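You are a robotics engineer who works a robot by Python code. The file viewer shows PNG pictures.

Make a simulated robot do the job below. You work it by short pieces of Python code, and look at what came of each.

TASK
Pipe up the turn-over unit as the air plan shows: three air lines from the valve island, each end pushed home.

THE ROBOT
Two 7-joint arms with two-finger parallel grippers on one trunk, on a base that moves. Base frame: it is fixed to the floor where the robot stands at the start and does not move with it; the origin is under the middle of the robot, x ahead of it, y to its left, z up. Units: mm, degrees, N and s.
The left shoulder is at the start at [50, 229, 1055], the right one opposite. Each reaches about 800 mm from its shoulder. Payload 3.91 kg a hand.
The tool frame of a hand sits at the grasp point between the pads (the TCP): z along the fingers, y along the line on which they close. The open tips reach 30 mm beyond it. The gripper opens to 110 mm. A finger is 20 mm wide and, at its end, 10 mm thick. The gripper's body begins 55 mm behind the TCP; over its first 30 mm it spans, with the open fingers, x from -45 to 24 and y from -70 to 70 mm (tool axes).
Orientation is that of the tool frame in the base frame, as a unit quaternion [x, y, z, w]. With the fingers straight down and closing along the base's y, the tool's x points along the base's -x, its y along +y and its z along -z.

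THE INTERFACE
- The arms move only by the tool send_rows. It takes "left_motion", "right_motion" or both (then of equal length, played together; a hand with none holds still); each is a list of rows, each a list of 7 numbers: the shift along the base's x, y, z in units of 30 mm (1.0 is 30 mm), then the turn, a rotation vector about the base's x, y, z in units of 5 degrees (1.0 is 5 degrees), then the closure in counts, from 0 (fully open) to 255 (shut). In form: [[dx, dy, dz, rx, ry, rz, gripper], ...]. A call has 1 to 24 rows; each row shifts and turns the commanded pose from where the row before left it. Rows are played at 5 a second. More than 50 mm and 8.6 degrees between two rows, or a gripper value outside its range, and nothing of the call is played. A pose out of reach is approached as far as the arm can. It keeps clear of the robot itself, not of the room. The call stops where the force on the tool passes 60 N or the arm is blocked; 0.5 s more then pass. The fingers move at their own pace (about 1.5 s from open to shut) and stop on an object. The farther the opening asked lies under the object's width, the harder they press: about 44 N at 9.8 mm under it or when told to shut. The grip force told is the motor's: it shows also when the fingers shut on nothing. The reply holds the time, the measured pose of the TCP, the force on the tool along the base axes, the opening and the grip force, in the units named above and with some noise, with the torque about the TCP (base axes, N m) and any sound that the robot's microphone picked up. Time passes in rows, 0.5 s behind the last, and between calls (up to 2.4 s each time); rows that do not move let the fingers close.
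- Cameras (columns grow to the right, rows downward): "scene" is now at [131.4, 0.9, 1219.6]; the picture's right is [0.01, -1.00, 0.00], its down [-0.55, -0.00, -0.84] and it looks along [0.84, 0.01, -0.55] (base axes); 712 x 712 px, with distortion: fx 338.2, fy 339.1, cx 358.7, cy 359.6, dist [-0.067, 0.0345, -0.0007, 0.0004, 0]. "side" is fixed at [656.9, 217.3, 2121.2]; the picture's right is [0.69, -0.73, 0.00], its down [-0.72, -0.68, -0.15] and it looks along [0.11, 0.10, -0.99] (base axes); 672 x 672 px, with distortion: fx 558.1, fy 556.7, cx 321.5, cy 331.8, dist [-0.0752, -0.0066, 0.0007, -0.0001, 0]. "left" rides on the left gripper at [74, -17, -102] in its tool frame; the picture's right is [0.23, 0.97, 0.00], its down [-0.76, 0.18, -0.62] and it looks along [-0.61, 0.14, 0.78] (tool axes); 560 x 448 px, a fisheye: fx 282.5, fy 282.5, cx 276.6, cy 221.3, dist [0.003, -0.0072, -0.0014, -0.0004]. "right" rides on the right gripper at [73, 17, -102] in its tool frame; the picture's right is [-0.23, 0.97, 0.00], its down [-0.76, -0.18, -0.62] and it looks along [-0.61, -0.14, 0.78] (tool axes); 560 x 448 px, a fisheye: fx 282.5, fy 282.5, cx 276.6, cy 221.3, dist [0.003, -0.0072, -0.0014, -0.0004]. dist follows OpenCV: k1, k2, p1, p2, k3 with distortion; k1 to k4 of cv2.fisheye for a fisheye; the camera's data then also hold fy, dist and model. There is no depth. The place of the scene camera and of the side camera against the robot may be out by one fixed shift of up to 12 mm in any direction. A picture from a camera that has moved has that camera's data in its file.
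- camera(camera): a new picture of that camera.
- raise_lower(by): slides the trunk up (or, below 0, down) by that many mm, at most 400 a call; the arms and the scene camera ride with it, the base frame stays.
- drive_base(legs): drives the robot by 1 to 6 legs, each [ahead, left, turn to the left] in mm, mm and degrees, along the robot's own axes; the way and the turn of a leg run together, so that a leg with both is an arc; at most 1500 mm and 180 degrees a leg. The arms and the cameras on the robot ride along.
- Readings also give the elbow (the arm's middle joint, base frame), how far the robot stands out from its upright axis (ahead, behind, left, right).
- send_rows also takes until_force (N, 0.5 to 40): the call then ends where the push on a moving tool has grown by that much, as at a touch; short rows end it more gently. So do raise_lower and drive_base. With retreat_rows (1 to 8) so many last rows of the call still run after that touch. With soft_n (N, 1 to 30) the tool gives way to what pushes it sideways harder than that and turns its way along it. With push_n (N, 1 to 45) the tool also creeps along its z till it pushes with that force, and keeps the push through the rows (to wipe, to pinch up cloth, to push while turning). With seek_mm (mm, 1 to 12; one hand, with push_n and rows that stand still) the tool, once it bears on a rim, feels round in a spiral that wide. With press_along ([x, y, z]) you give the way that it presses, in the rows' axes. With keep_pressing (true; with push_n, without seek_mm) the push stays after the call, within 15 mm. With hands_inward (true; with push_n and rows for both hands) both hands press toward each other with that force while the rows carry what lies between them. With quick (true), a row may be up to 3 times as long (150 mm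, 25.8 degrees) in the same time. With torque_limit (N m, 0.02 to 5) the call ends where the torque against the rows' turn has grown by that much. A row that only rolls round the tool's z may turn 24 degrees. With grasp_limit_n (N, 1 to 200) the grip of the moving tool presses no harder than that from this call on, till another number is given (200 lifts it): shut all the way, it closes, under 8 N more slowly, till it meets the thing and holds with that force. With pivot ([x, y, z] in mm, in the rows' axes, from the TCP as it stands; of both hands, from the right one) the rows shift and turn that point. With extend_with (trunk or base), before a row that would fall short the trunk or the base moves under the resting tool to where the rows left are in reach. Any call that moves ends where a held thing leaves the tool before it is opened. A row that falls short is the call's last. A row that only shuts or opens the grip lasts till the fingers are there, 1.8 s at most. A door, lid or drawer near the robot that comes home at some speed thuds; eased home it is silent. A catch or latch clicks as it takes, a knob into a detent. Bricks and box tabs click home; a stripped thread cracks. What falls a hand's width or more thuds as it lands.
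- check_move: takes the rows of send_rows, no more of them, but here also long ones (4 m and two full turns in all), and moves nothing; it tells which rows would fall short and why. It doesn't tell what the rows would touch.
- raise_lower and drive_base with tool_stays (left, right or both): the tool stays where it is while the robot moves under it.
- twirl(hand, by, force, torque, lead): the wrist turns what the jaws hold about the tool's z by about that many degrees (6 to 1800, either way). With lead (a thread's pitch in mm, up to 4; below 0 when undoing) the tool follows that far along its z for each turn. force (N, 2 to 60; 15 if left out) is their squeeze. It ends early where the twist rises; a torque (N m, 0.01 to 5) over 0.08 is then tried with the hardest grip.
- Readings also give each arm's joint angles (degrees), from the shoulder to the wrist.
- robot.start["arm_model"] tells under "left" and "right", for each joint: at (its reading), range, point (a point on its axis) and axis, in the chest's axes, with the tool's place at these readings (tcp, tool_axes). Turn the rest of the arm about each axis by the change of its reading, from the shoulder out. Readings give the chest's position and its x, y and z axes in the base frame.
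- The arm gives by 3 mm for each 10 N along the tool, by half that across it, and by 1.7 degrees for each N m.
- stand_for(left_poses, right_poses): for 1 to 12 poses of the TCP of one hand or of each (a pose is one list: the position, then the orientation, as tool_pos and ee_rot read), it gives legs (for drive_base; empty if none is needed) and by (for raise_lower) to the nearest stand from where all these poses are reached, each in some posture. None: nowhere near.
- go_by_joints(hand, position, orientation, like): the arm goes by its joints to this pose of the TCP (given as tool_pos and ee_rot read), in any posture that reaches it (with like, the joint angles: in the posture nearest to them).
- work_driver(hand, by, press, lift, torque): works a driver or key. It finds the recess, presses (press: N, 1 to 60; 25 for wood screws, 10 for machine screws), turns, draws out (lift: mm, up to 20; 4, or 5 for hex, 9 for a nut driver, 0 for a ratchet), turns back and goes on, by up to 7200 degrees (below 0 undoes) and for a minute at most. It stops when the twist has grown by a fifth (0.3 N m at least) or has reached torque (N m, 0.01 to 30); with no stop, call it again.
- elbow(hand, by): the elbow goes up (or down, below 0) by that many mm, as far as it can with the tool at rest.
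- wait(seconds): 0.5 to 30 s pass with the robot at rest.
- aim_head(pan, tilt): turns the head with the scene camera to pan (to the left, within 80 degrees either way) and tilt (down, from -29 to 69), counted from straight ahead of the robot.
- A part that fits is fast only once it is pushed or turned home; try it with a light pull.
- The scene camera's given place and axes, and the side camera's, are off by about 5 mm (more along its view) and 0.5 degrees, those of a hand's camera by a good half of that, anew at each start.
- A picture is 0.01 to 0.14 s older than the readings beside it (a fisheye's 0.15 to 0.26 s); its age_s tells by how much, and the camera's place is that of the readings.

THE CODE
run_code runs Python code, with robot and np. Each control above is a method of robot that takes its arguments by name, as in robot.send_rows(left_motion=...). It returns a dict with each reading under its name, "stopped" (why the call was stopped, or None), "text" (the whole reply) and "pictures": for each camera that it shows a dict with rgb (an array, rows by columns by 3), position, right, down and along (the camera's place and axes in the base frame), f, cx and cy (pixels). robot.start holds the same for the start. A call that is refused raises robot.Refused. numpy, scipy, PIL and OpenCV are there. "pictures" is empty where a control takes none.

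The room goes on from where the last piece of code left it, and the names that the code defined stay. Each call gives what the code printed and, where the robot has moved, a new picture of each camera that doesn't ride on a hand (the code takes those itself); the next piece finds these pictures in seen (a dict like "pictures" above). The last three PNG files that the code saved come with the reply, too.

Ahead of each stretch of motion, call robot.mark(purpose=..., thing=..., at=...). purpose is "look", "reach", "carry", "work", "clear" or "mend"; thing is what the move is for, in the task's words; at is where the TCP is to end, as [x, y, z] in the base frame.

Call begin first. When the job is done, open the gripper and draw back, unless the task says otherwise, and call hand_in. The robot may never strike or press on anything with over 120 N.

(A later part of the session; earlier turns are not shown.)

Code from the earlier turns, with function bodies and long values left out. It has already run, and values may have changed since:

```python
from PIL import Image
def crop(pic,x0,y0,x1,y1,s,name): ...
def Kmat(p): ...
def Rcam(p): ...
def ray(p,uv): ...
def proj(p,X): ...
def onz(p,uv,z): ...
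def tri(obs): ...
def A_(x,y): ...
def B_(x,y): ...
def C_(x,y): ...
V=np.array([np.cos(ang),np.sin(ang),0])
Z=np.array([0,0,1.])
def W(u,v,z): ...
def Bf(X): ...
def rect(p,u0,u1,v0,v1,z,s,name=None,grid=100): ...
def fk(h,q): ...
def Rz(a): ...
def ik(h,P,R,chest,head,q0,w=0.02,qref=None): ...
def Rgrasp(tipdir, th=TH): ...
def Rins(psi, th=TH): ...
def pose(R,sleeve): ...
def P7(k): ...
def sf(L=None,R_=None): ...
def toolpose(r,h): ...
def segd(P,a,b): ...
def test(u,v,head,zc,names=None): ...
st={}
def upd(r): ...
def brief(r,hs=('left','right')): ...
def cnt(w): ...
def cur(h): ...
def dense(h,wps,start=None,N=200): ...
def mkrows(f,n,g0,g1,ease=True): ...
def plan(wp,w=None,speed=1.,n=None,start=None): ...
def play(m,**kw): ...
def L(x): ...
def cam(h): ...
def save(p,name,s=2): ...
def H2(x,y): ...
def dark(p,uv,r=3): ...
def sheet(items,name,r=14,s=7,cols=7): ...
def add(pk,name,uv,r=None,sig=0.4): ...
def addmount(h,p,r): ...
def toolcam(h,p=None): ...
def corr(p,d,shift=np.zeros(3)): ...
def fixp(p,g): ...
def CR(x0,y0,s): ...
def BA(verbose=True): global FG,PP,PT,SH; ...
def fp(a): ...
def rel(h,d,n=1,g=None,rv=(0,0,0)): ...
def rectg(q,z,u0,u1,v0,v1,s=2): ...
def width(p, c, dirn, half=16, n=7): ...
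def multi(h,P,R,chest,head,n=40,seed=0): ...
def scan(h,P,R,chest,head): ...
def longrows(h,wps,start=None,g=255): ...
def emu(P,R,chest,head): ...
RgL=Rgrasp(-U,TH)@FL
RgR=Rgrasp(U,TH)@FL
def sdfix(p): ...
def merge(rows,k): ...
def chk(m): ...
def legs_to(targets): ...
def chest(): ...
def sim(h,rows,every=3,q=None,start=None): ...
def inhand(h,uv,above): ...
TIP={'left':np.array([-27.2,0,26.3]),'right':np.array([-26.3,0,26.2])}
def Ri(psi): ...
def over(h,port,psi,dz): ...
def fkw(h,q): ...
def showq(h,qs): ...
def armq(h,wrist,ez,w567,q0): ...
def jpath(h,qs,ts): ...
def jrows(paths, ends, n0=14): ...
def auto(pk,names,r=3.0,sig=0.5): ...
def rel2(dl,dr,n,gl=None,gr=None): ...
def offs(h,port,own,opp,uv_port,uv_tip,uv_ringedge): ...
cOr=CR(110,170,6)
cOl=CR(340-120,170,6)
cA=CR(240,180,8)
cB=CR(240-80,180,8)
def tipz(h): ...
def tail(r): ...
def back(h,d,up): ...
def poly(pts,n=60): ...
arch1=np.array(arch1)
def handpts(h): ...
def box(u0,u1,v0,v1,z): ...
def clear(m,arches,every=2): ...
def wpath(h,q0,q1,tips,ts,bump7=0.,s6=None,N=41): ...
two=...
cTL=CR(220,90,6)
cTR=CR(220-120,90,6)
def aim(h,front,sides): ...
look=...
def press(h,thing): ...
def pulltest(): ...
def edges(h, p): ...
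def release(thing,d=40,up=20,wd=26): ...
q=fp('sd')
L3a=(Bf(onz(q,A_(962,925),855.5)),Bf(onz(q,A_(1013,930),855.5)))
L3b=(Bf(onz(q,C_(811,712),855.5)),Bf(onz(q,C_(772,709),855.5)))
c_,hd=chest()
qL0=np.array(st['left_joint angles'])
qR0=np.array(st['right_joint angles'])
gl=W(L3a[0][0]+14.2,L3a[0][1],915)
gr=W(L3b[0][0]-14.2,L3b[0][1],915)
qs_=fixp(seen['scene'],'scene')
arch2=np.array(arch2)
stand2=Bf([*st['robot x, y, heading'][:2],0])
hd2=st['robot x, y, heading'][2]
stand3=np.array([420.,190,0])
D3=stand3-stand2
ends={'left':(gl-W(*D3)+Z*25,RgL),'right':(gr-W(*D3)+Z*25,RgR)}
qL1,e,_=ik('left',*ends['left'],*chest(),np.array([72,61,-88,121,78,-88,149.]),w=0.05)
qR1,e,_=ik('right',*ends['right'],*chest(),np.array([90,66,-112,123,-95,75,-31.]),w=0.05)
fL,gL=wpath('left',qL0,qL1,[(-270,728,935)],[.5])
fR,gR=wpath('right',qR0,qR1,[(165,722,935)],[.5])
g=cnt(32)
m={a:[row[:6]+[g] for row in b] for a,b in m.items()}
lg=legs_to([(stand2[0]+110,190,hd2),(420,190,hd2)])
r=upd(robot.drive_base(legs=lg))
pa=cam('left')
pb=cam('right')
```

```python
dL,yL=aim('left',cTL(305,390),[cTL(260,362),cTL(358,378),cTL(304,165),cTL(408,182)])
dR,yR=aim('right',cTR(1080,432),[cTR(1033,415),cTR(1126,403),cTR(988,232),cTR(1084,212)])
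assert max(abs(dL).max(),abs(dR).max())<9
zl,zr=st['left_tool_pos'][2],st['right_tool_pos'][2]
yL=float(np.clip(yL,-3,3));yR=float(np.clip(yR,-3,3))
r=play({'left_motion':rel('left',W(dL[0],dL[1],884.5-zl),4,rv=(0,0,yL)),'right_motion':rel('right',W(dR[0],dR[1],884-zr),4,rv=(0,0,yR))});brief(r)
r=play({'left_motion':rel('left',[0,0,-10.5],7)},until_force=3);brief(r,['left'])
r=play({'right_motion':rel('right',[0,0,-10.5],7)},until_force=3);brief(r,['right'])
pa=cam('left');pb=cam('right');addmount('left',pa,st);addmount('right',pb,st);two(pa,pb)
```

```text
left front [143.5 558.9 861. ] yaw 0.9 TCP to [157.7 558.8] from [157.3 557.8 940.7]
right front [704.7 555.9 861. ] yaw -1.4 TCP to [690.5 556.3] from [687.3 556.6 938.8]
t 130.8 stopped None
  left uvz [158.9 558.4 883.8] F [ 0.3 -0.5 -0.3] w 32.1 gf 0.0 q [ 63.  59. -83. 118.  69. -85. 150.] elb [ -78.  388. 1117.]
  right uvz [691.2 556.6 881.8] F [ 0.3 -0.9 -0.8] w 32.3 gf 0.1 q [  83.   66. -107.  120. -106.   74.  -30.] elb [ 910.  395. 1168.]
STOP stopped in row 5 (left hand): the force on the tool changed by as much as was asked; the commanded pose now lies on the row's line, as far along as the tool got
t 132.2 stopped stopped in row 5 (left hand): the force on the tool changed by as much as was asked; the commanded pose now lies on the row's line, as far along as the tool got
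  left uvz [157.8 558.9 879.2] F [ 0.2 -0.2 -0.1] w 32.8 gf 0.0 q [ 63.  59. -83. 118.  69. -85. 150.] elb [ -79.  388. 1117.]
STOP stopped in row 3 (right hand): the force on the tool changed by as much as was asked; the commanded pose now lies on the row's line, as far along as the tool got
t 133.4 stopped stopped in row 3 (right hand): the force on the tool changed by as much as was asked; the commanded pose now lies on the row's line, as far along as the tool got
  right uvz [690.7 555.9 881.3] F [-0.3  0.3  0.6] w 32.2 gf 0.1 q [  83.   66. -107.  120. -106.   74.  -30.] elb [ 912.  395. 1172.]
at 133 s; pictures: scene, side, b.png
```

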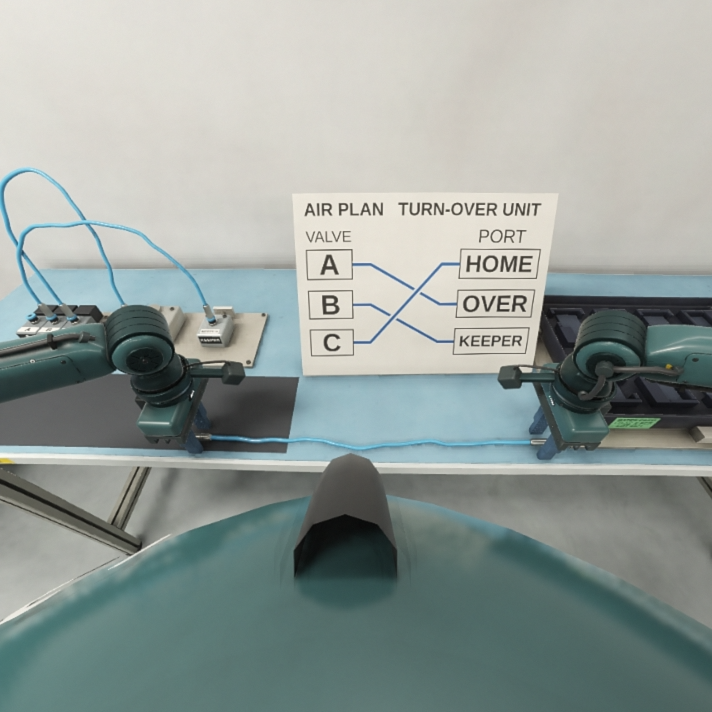

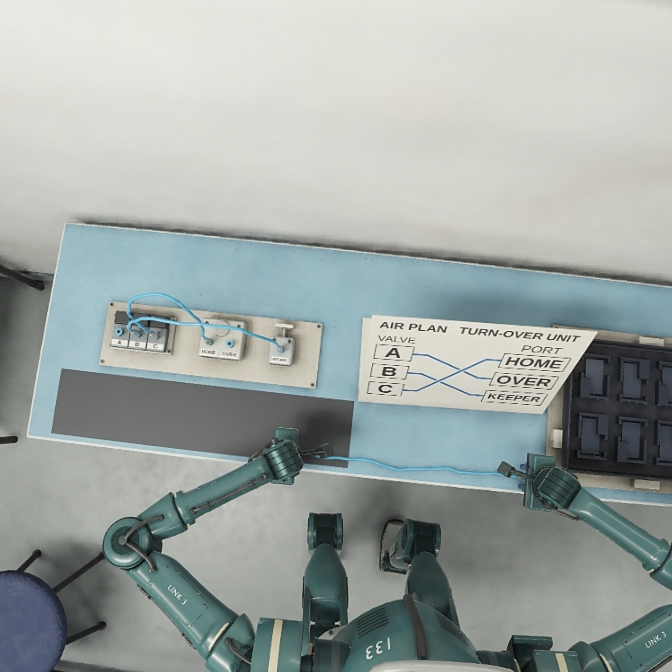

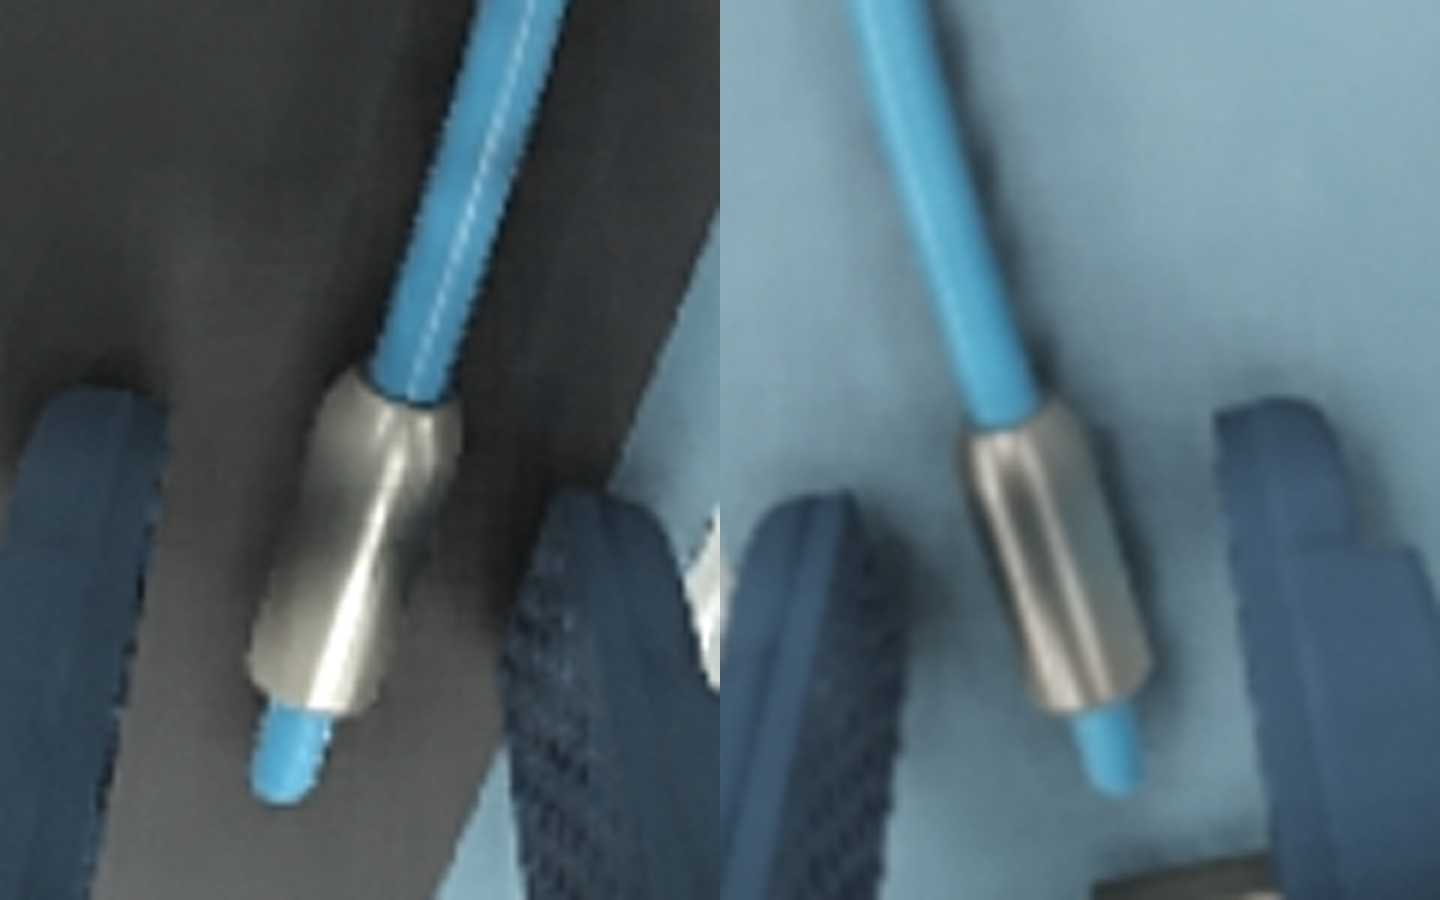

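```python
for h,c,a,b in(('left',cTL,(280,805),(312,712)),('right',cTR,(1116,798),(1088,712))):
    t=inhand(h,c(*a),7.5);f=inhand(h,c(*b),11);print(h,t,f);x=(t[0]+f[0]-13.7)/2-0.2;TIP[h]=np.array([x,0,(24.9-0.0523*x)/.9986])
print(TIP)
r=play({'left_motion':rel('left',[0,0,0],4,255),'right_motion':rel('right',[0,0,0],4,255)});brief(r)
pa=cam('left');pb=cam('right');two(pa,pb)
now3=Bf([*st['robot x, y, heading'][:2],0]);D3=now3-stand2;print(D3)
qL0=np.array(st['left_joint angles']);qR0=np.array(st['right_joint angles'])
def sh(pr): return pr[0]+W(*D3)-V*30,pr[1]
ends={'left':sh(over('left','A',25,35)),'right':sh(over('right','OVER',-22,35))}
qL1,e,_=ik('left',*ends['left'],*chest(),np.array([34,66,-85,134,116,50,110.]),w=0.05);print(e,qL1)
qR1,e,_=ik('right',*ends['right'],*chest(),np.array([48,55,-104,134,-58,-66,-75.]),w=0.05);print(e,qR1)
fL,gL=wpath('left',qL0,qL1,[(158,562,905),(200,580,945)],[.25,.6])
fR,gR=wpath('right',qR0,qR1,[(665,560,905),(565,580,945)],[.25,.6])
m=jrows({'left':gL,'right':gR},ends,20)
showq('left',fL(np.linspace(0,1,7)));showq('right',fR(np.linspace(0,1,7)))
clear(m,[arch1,arch2]);chk(m)
```

```text
left [-26.6   1.2  24.3] [-12.5   1.1  20.1]
right [-27.7  -0.6  24.4] [-13.6  -0.3  20.1]
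{'left': array([-26.6,   0. ,  26.3]), 'right': array([-27.7,   0. ,  26.4])}
t 134.7 stopped None
  left uvz [157.8 558.9 879.3] F [-0.2  0.3  0.7] w 10.3 gf 43.7 q [ 63.  59. -83. 118.  69. -85. 150.] elb [ -79.  388. 1117.]
  right uvz [689.8 557.  881. ] F [ 0.7 -0.3 -0.3] w 10.5 gf 43.7 q [  83.   65. -107.  120. -106.   74.  -30.] elb [ 912.  395. 1172.]
[ 479.8 -153.3    0. ]
0.02422958605883748 [ 33.7  70.6 -85.  134.  116.5  47.3 114.2]
0.032582146555027336 [  47.5   50.7 -102.2  134.4  -52.1  -70.6  -80.2]
[ 63.  59. -83. 118.  69. -85. 150.] tip [130. 559. 857.] dir [-100.   -2.   -1.] elb [ -76.  387. 1119.] wr [ 166.  559. 1072.] plan 259
[ 66.  73. -83. 126.  77. -63. 144.] tip [149. 560. 891.] dir [-95.   1. -33.] elb [-110.  331. 1155.] wr [ 115.  524. 1104.] plan 326
[ 64.  83. -83. 130.  85. -41. 138.] tip [168. 565. 918.] dir [-81.   2. -59.] elb [-123.  283. 1174.] wr [  79.  495. 1104.] plan 368
[ 58.  88. -84. 132.  93. -19. 132.] tip [188. 575. 940.] dir [-63.   3. -78.] elb [-127.  258. 1183.] wr [  63.  470. 1084.] plan 387
[ 49.  87. -84. 132. 101.   3. 126.] tip [208. 583. 945.] dir [-42.   3. -91.] elb [-126.  259. 1174.] wr [  70.  448. 1046.] plan 384
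[ 40.  81. -85. 133. 109.  25. 120.] tip [226. 591. 945.] dir [-20.   1. -98.] elb [-121.  275. 1146.] wr [ 101.  424. 1008.] plan 368
[ 34.  71. -85. 134. 117.  47. 114.] tip [243. 599. 944.] dir [  -0.   -0. -100.] elb [-104.  299. 1097.] wr [153. 404. 982.] plan 347
[  83.   65. -107.  120. -106.   74.  -30.] tip [719. 555. 857.] dir [100.  -2.  -0.] elb [ 912.  394. 1173.] wr [ 680.  557. 1072.] plan 232
[  85.   81. -106.  128.  -97.   50.  -38.] tip [685. 558. 891.] dir [ 90.  -5. -43.] elb [ 943.  314. 1186.] wr [ 738.  516. 1099.] plan 282
[  79.   89. -105.  131.  -88.   26.  -46.] tip [642. 564. 918.] dir [ 69.  -1. -72.] elb [ 950.  275. 1187.] wr [ 757.  482. 1084.] plan 306
[  70.   86. -105.  133.  -79.    2.  -55.] tip [591. 574. 940.] dir [ 46.   5. -89.] elb [ 948.  285. 1179.] wr [ 739.  460. 1054.] plan 308
[  60.   78. -104.  134.  -70.  -22.  -63.] tip [550. 583. 945.] dir [ 25.   6. -97.] elb [ 938.  319. 1151.] wr [ 699.  440. 1015.] plan 306
[  51.   66. -103.  135.  -61.  -47.  -72.] tip [518. 591. 945.] dir [   8.    3. -100.] elb [ 913.  360. 1103.] wr [641. 417. 988.] plan 312
[  47.   51. -102.  134.  -52.  -71.  -80.] tip [492. 598. 944.] dir [   0.   -0. -100.] elb [ 865.  401. 1052.] wr [573. 399. 983.] plan 324
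 1 | l tip [137. 559. 867.] arch 152 plan 162 unit 137 low 863 | r tip [707. 557. 869.] arch 513 plan 113 unit 489 low 865 | hands 344 span 521
 3 | l tip [148. 560. 887.] arch 160 plan 163 unit 155 low 883 | r tip [687. 558. 889.] arch 538 plan 119 unit 520 low 887 | hands 373 span 503
 5 | l tip [159. 562. 903.] arch 166 plan 164 unit 162 low 900 | r tip [664. 561. 905.] arch 546 plan 126 unit 515 low 905 | hands 399 span 482
 7 | l tip [170. 566. 919.] arch 172 plan 166 unit 164 low 917 | r tip [636. 565. 920.] arch 526 plan 133 unit 496 low 922 | hands 391 span 456
 9 | l tip [182. 572. 933.] arch 177 plan 167 unit 166 low 933 | r tip [606. 571. 934.] arch 503 plan 136 unit 472 low 939 | hands 351 span 424
11 | l tip [194. 577. 942.] arch 182 plan 167 unit 168 low 944 | r tip [577. 578. 943.] arch 476 plan 137 unit 447 low 950 | hands 314 span 393
13 | l tip [205. 582. 944.] arch 188 plan 162 unit 168 low 948 | r tip [555. 583. 945.] arch 455 plan 134 unit 426 low 943 | hands 282 span 365
15 | l tip [216. 587. 944.] arch 188 plan 157 unit 167 low 946 | r tip [534. 587. 945.] arch 434 plan 131 unit 407 low 936 | hands 254 span 338
17 | l tip [227. 592. 944.] arch 188 plan 151 unit 166 low 938 | r tip [516. 592. 945.] arch 416 plan 128 unit 387 low 932 | hands 228 span 311
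19 | l tip [237. 596. 944.] arch 189 plan 146 unit 166 low 932 | r tip [500. 596. 944.] arch 398 plan 125 unit 369 low 930 | hands 205 span 284
21 | l tip [243. 599. 944.] arch 190 plan 141 unit 166 low 930 | r tip [492. 598. 944.] arch 389 plan 124 unit 360 low 931 | hands 179 span 268
22 rows: every row is in reach
at 135 s; pictures: scene, side, b.png
```

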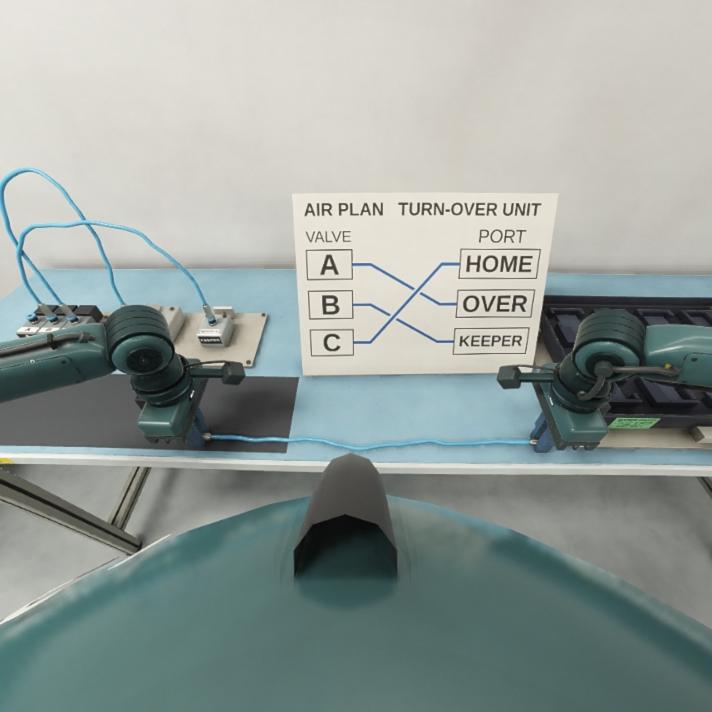

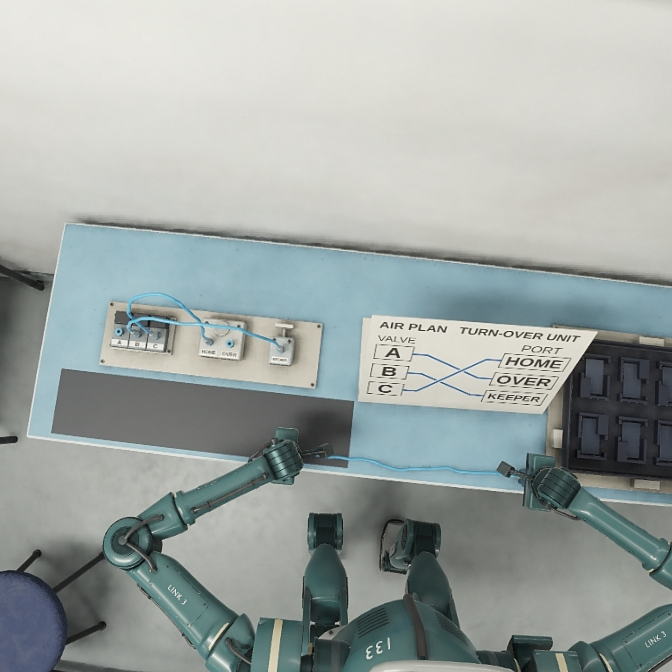

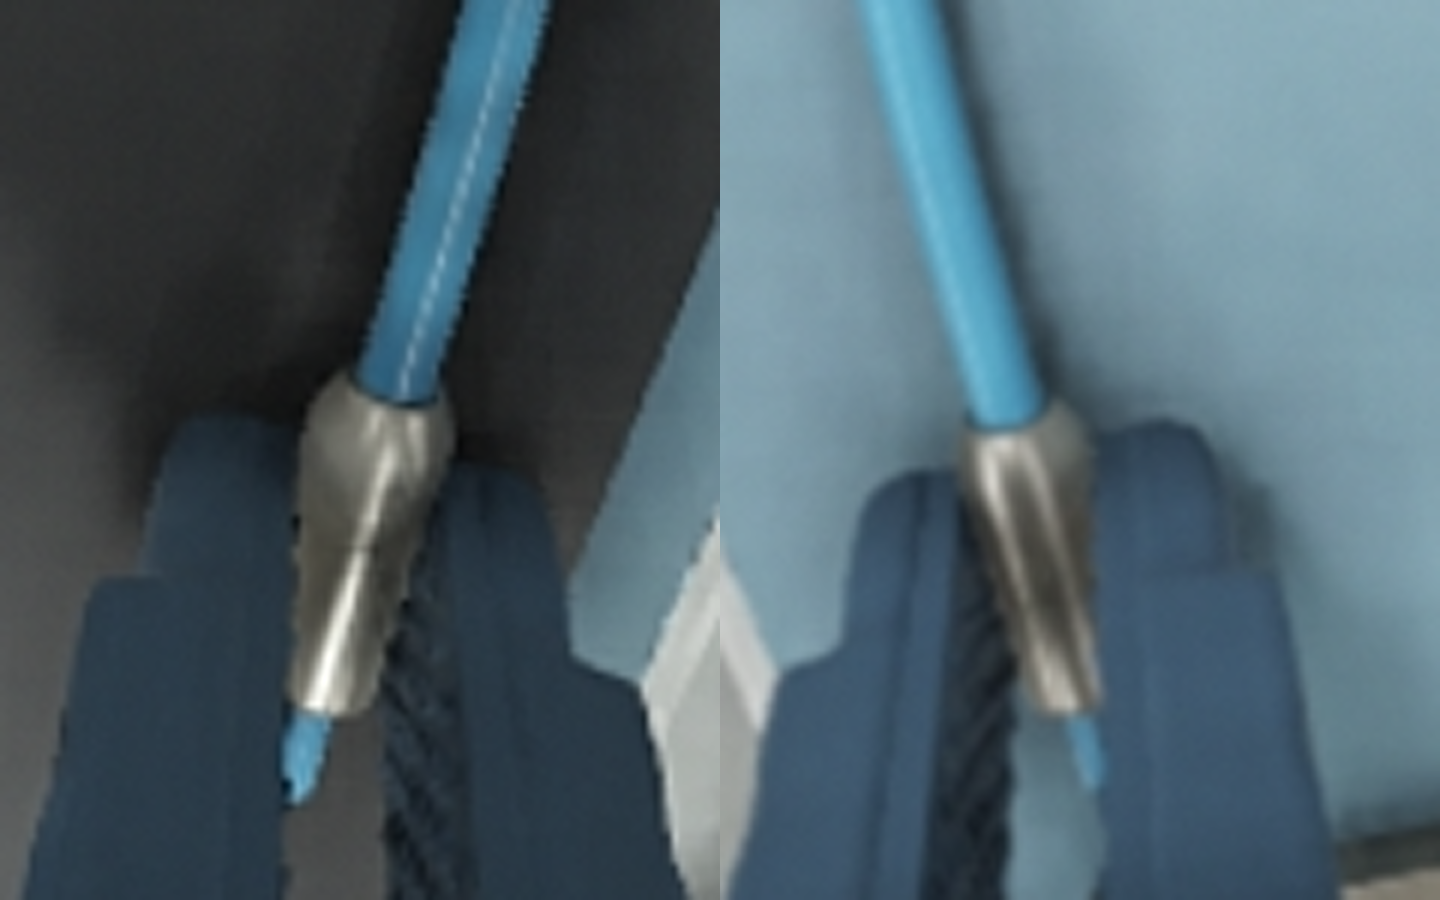

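```python
robot.mark(purpose='carry',thing='third air line, to valve A and port OVER',at=L(over('left','A',25,4)[0]))
r=play(m);brief(r)
assert r['stopped'] is None and np.linalg.norm(cur('left')[0]-ends['left'][0])<8 and np.linalg.norm(cur('right')[0]-ends['right'][0])<8
lg=legs_to([(stand2[0]+110,215,hd2),(stand2[0],stand2[1]-3,hd2)]);print(lg)
r=upd(robot.drive_base(legs=lg));brief(r);print(Bf([*r['robot x, y, heading'][:2],0]),r['robot x, y, heading']);print(tipz('left'),tipz('right'))
pa=cam('left');pb=cam('right');addmount('left',pa,st);addmount('right',pb,st)
save(pa,'a.png');save(pb,'b.png')
```

```text
t 139.6 stopped None
  left uvz [233.9 577.2 972.3] F [ 0.   0.7 -0.8] w 10.3 gf 43.8 q [ 34.  71. -85. 135. 118.  47. 114.] elb [-104.  299. 1097.]
  right uvz [501.1 573.8 972.2] F [ 0.2 -0.1 -0.3] w 10.5 gf 44.3 q [ 40.  51. -94. 135. -52. -67. -84.] elb [ 868.  383. 1039.]
[[29.036964120757535, 369.3512860273331, 0.0], [129.65947461731344, 107.75354153682603, 0.0]]
t 145.0 stopped None
  left uvz [-246.3  725.1  973.4] F [-0.5 -0.1 -0.8] w 10.3 gf 44.0 q [ 34.  71. -85. 135. 117.  47. 114.] elb [-581.  449. 1100.]
  right uvz [ 23.6 724.  973.5] F [ 1.3  1.  -0.2] w 10.5 gf 43.9 q [ 40.  52. -94. 135. -52. -67. -84.] elb [ 389.  533. 1035.]
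[-67.2 338.5   0. ] [228.1, 259.0, 38.7]
[-235.9  747.7  945.4] [ 14.3 747.1 944.5]
at 145 s; pictures: scene, side, a.png, b.png
```

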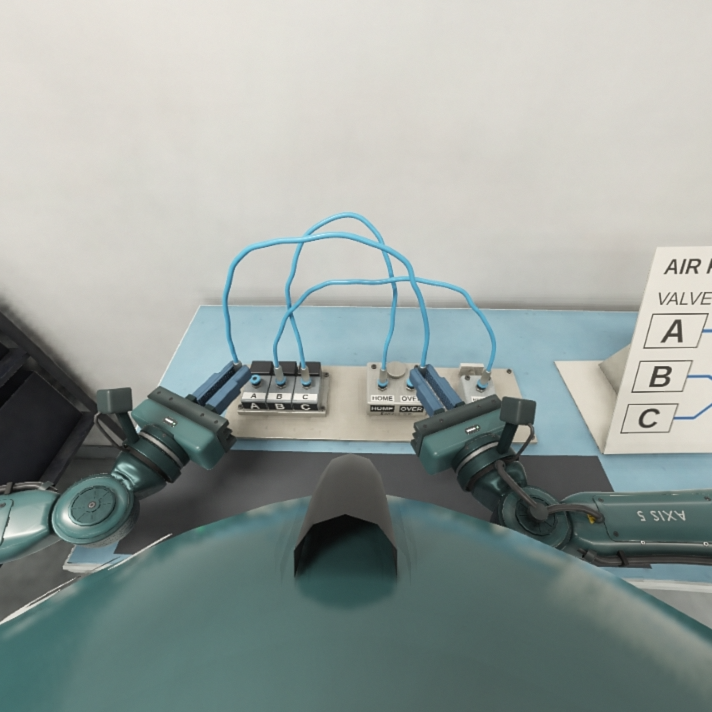

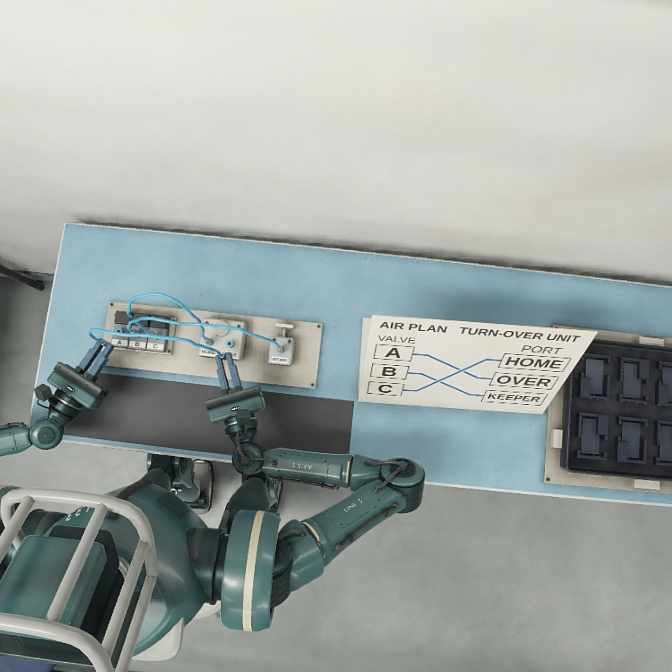

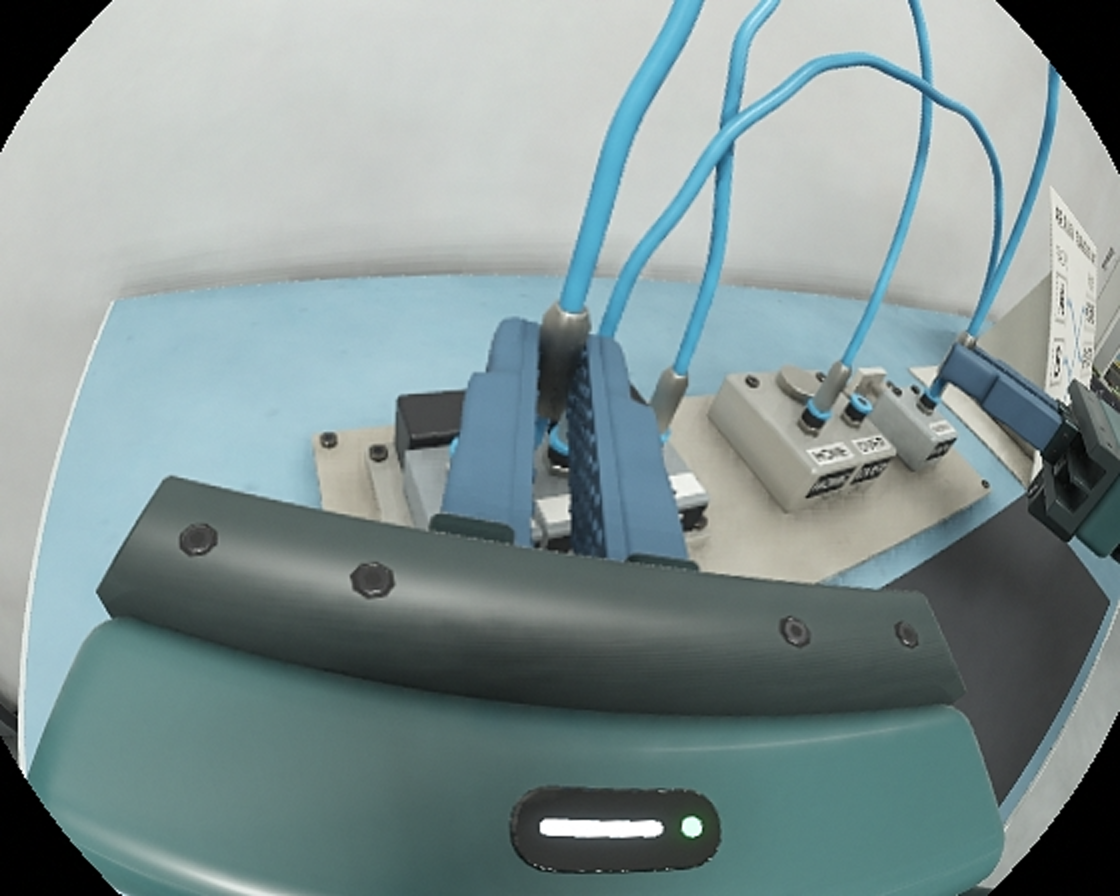

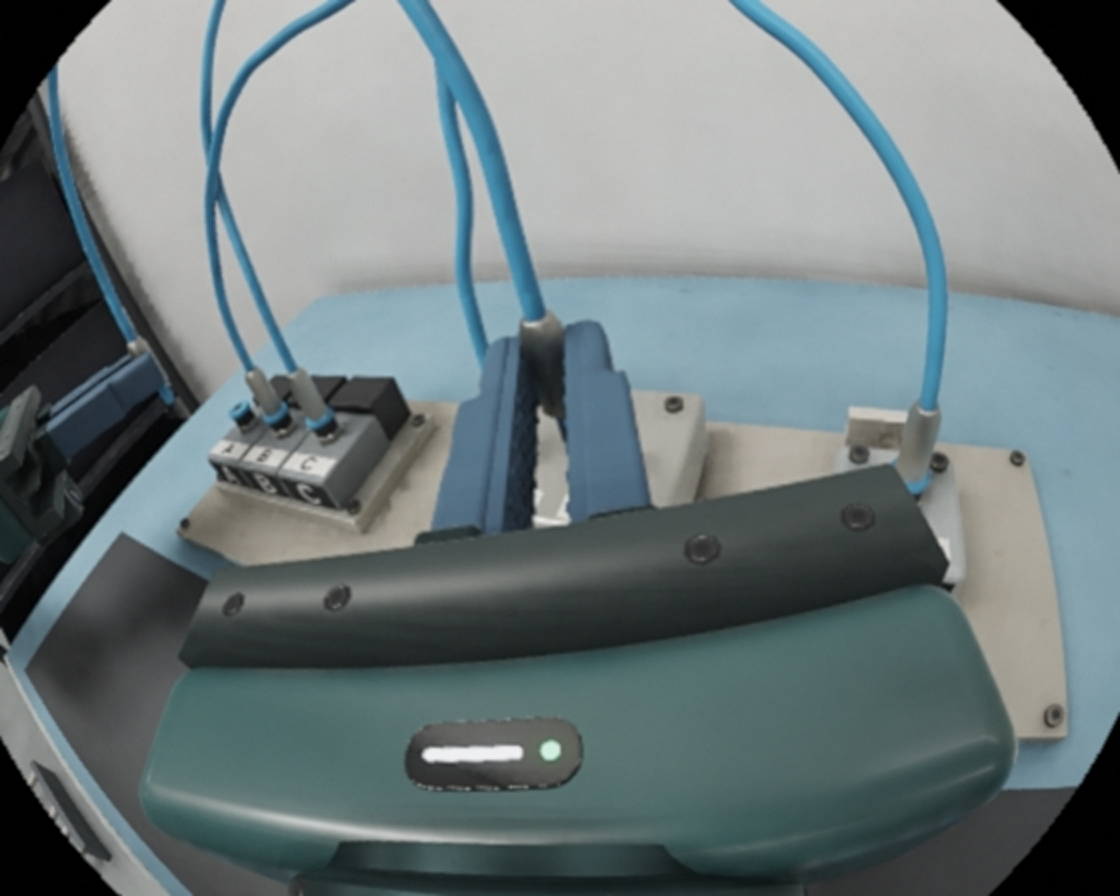

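```python
m=plan({'left':[over('left','A',25,12)],'right':[over('right','OVER',-22,12)]})
chk(m);clear(m,[arch1,arch2],1)
print(tipz('left'),tipz('right'))
for h in('left','right'): print(np.array(m[h+'_motion']).round(2))
```

```text
2 rows: every row is in reach
 0 | l tip [-236.  765.  933.] arch  27 plan 510 unit  46 low 919 | r tip [ 13. 764. 933.] arch  30 plan 185 unit  48 low 920 | hands 179 span 269
 1 | l tip [-236.  782.  921.] arch  20 plan 510 unit  32 low 907 | r tip [ 13. 781. 921.] arch  18 plan 181 unit  34 low 908 | hands 179 span 268
[-235.9  747.7  945.4] [ 14.3 747.1 944.5]
[[  0.5   0.4  -0.4  -0.   -0.   -0.  255. ]
 [  0.5   0.4  -0.4  -0.   -0.   -0.  255. ]]
[[  0.4   0.4  -0.4   0.    0.   -0.  255. ]
 [  0.4   0.4  -0.4   0.    0.   -0.  255. ]]
at 145 s; pictures: scene, side
```

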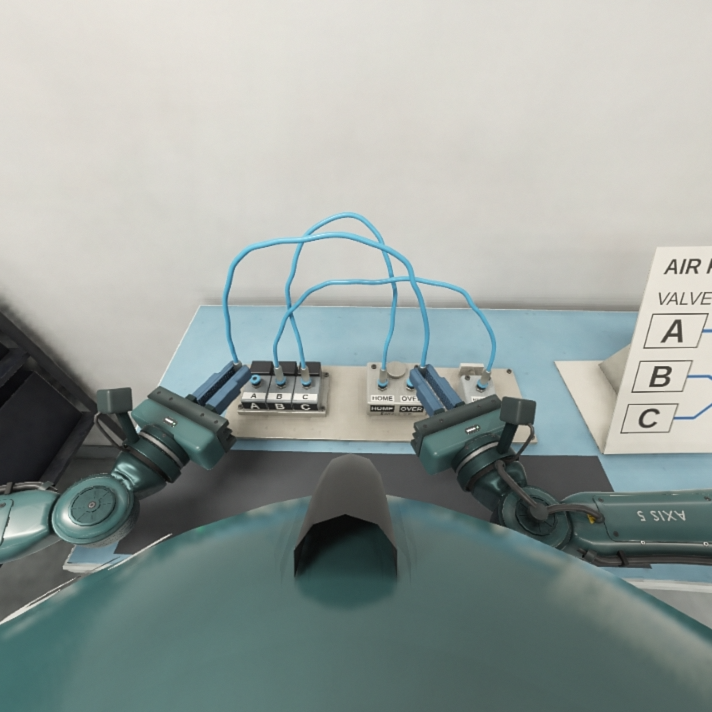

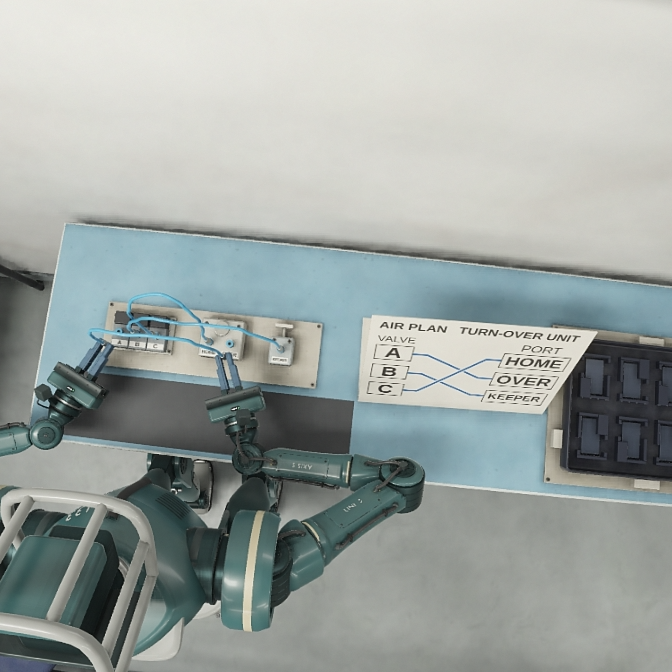

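```python
robot.mark(purpose='carry',thing='third air line',at=L(over('left','A',25,3)[0]))
m=plan({'left':[over('left','A',25,12)],'right':[over('right','OVER',-22,12)]},n=4)
r=play(m);brief(r);print(tipz('left'),tipz('right'))
look('l3','A','OVER')
```

```text
t 146.3 stopped None
  left uvz [-246.7  759.7  948.7] F [ 0.   0.9 -0.2] w 10.3 gf 43.9 q [ 35.  66. -84. 126. 116.  44. 117.] elb [-569.  462. 1081.]
  right uvz [ 20.9 757.2 950.6] F [ 0.6  1.  -0.3] w 10.5 gf 44.1 q [ 41.  49. -93. 127. -52. -62. -80.] elb [ 383.  541. 1031.]
[-236.3  782.3  920.7] [ 11.6 780.2 921.5]
at 146 s; pictures: scene, side, b.png, a.png
```

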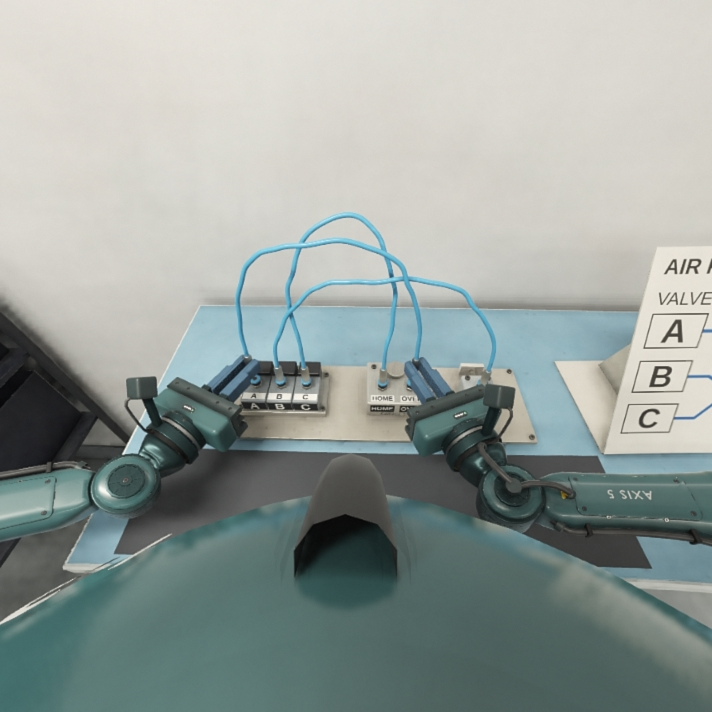

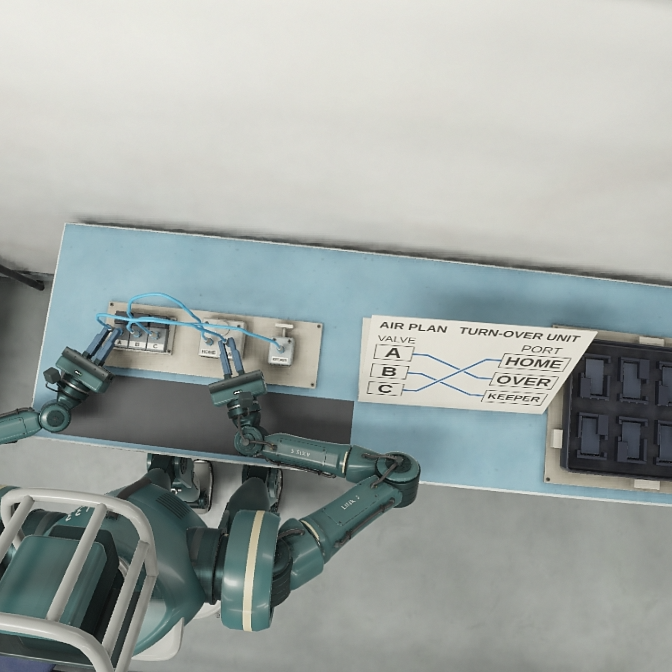

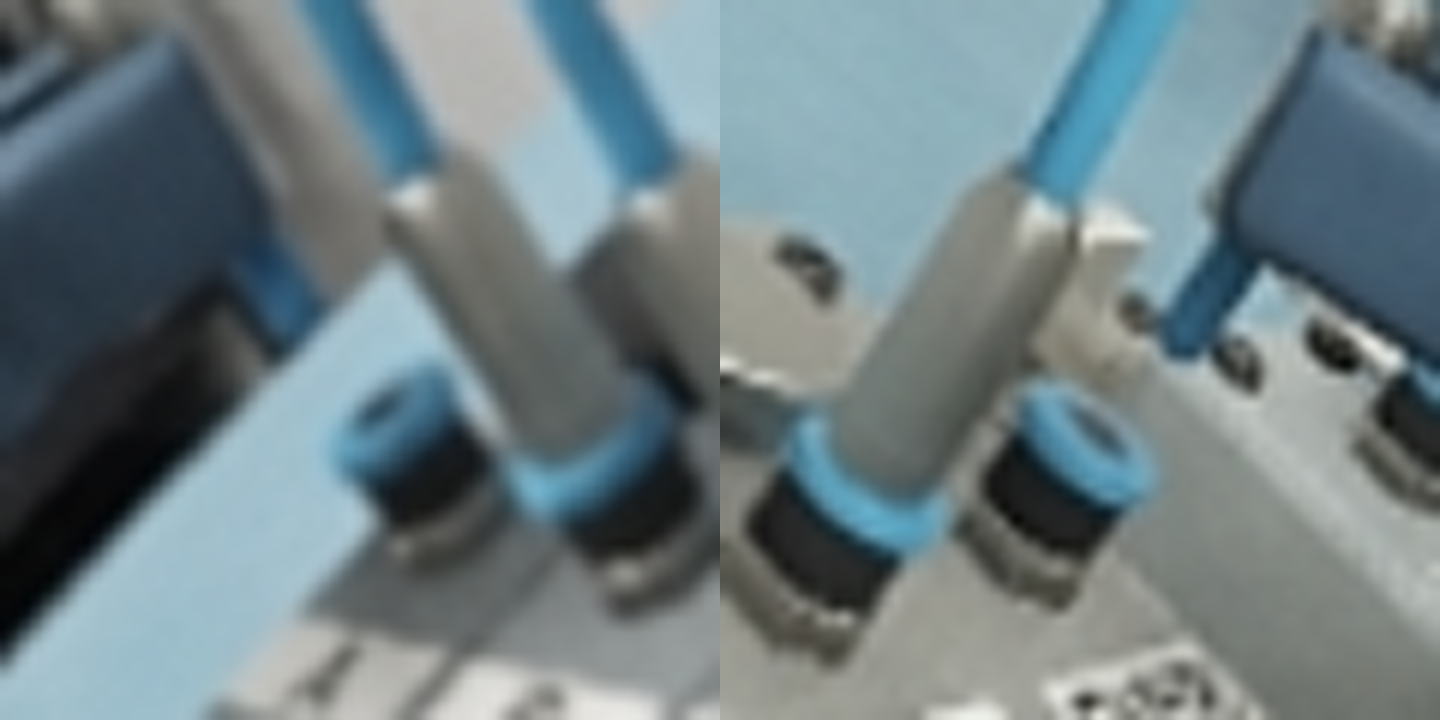

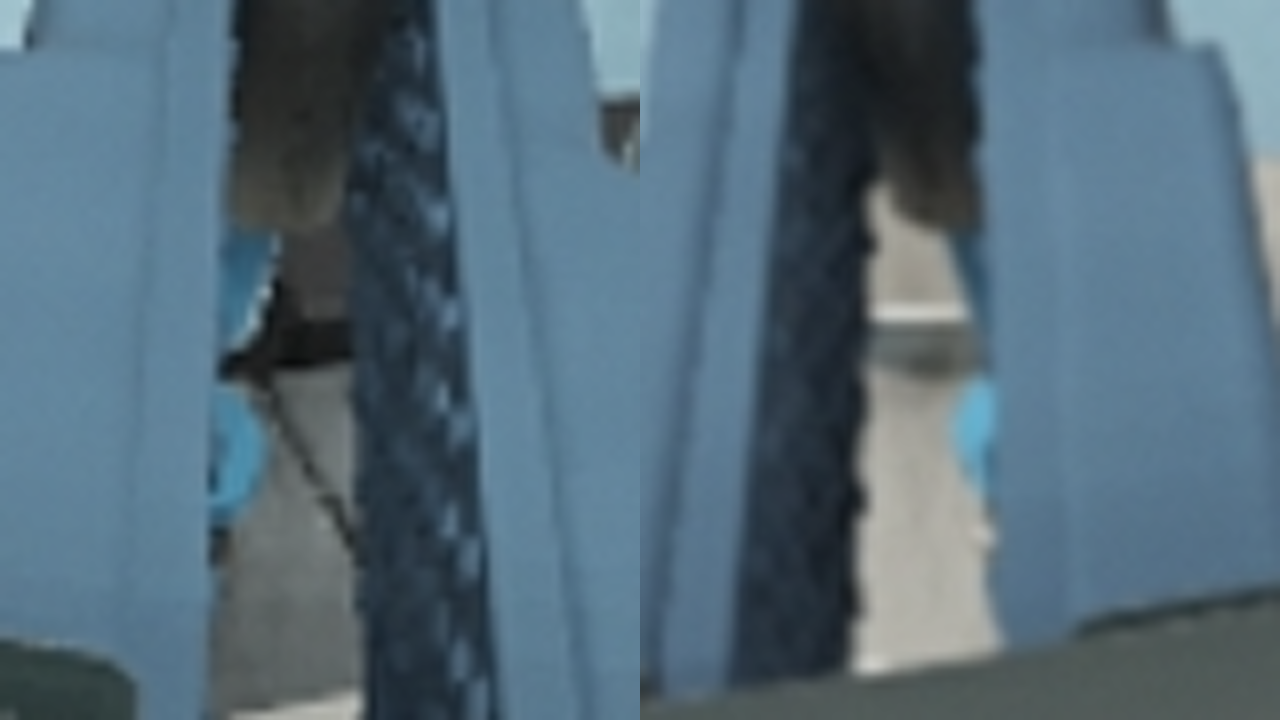

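```python
oL,gL=offs('left','A',pa,pb,cOr(382,408),cOr(303,327),cA(264,452))
oR,gR=offs('right','OVER',pb,pa,cOl(1093,429),cOl(1179,346),cB(952,432))
```

```text
left A e1 -1.95 e2 -0.65 gap 12.0 move by (u,v) [0.5 1.9]
right OVER e1 2.47 e2 -0.73 gap 12.3 move by (u,v) [-0.6  2.4]
at 146 s; pictures: none, as the robot has not moved
```

```python
r=play(rel2((oL[0],oL[1],-(gL-3)),(oR[0],oR[1],-(gR-3)),2));brief(r);print(tipz('left'),tipz('right'))
look('l3b','A','OVER')
```

```text
t 147.4 stopped None
  left uvz [-246.3  760.4  939.9] F [-0.8 -0.1 -0.2] w 10.3 gf 44.2 q [ 35.  65. -84. 124. 115.  44. 118.] elb [-570.  465. 1076.]
  right uvz [ 21.1 759.9 939.7] F [ 0.   0.2 -0.3] w 10.5 gf 43.8 q [ 41.  49. -93. 125. -53. -62. -78.] elb [ 380.  541. 1027.]
[-235.9  783.   911.9] [ 11.8 783.  910.7]
at 147 s; pictures: scene, side, b.png, a.png
```

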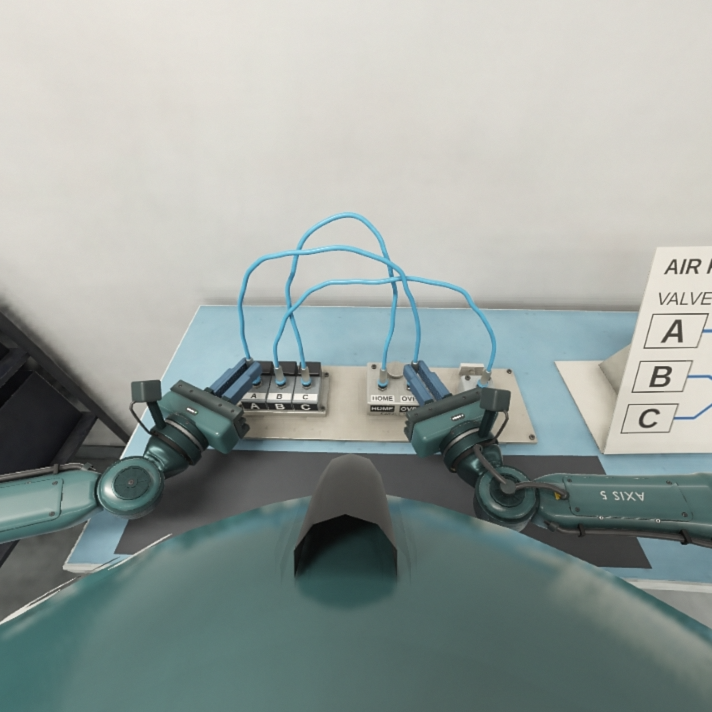

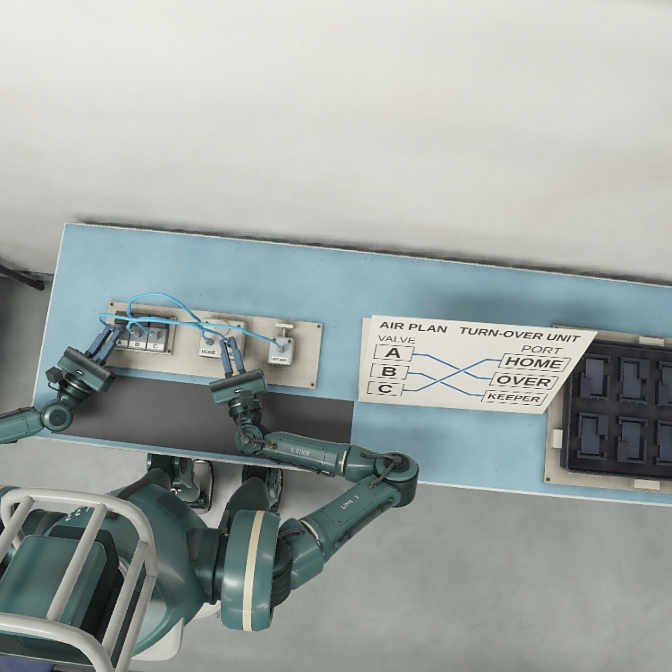

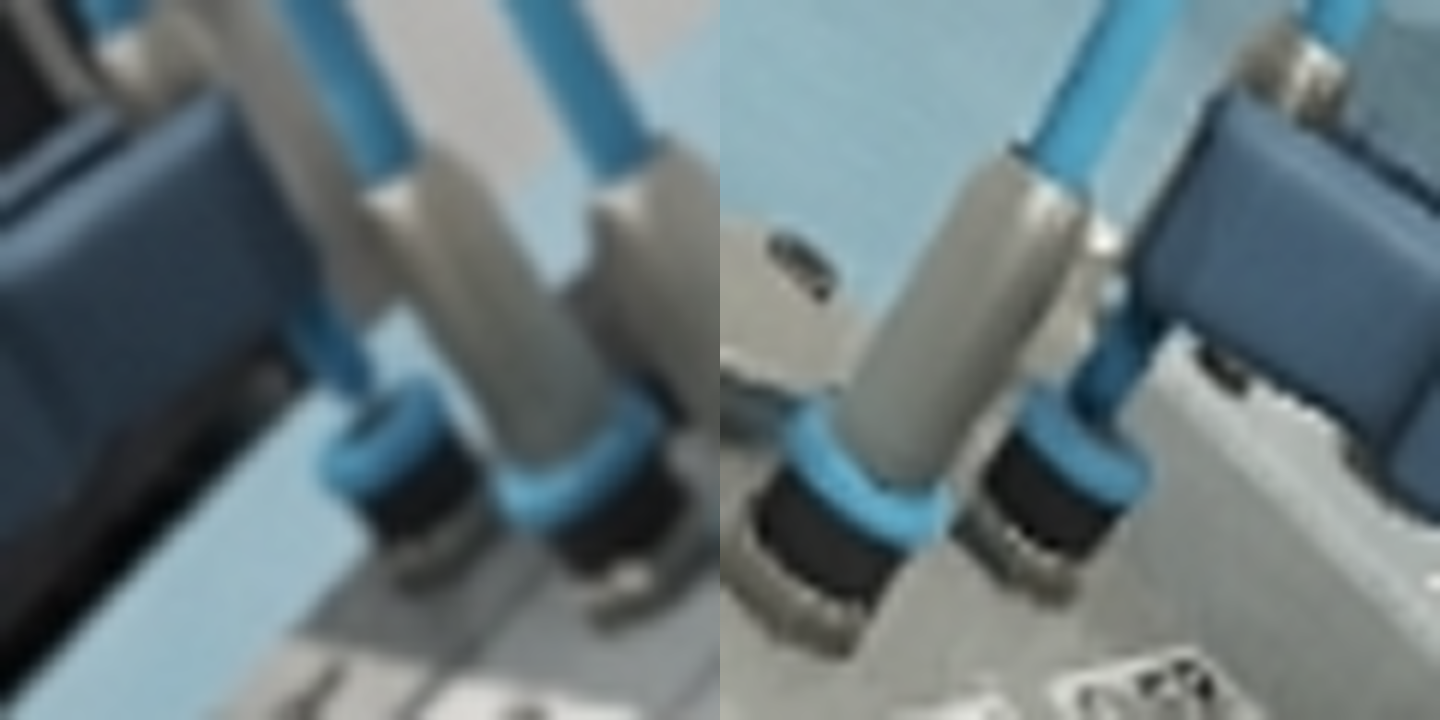

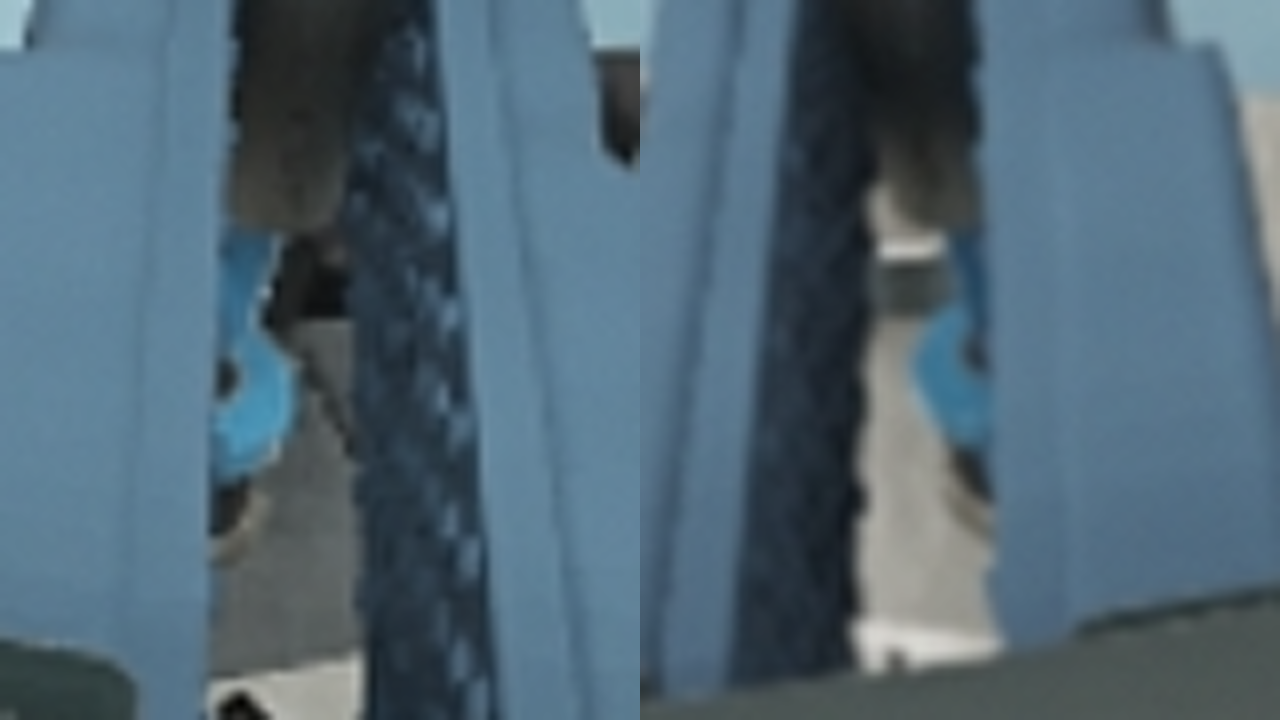

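```python
oL,gL=offs('left','A',pa,pb,cOr(374,421),cOr(357,388),cA(297,390))
oR,gR=offs('right','OVER',pb,pa,cOl(1088,427),cOl(1095,410),cB(914,368))
```

```text
left A e1 0.46 e2 0.19 gap 3.8 move by (u,v) [-0.1 -0.5]
right OVER e1 -0.36 e2 0.37 gap 1.8 move by (u,v) [-0.2 -0.4]
at 147 s; pictures: none, as the robot has not moved
```

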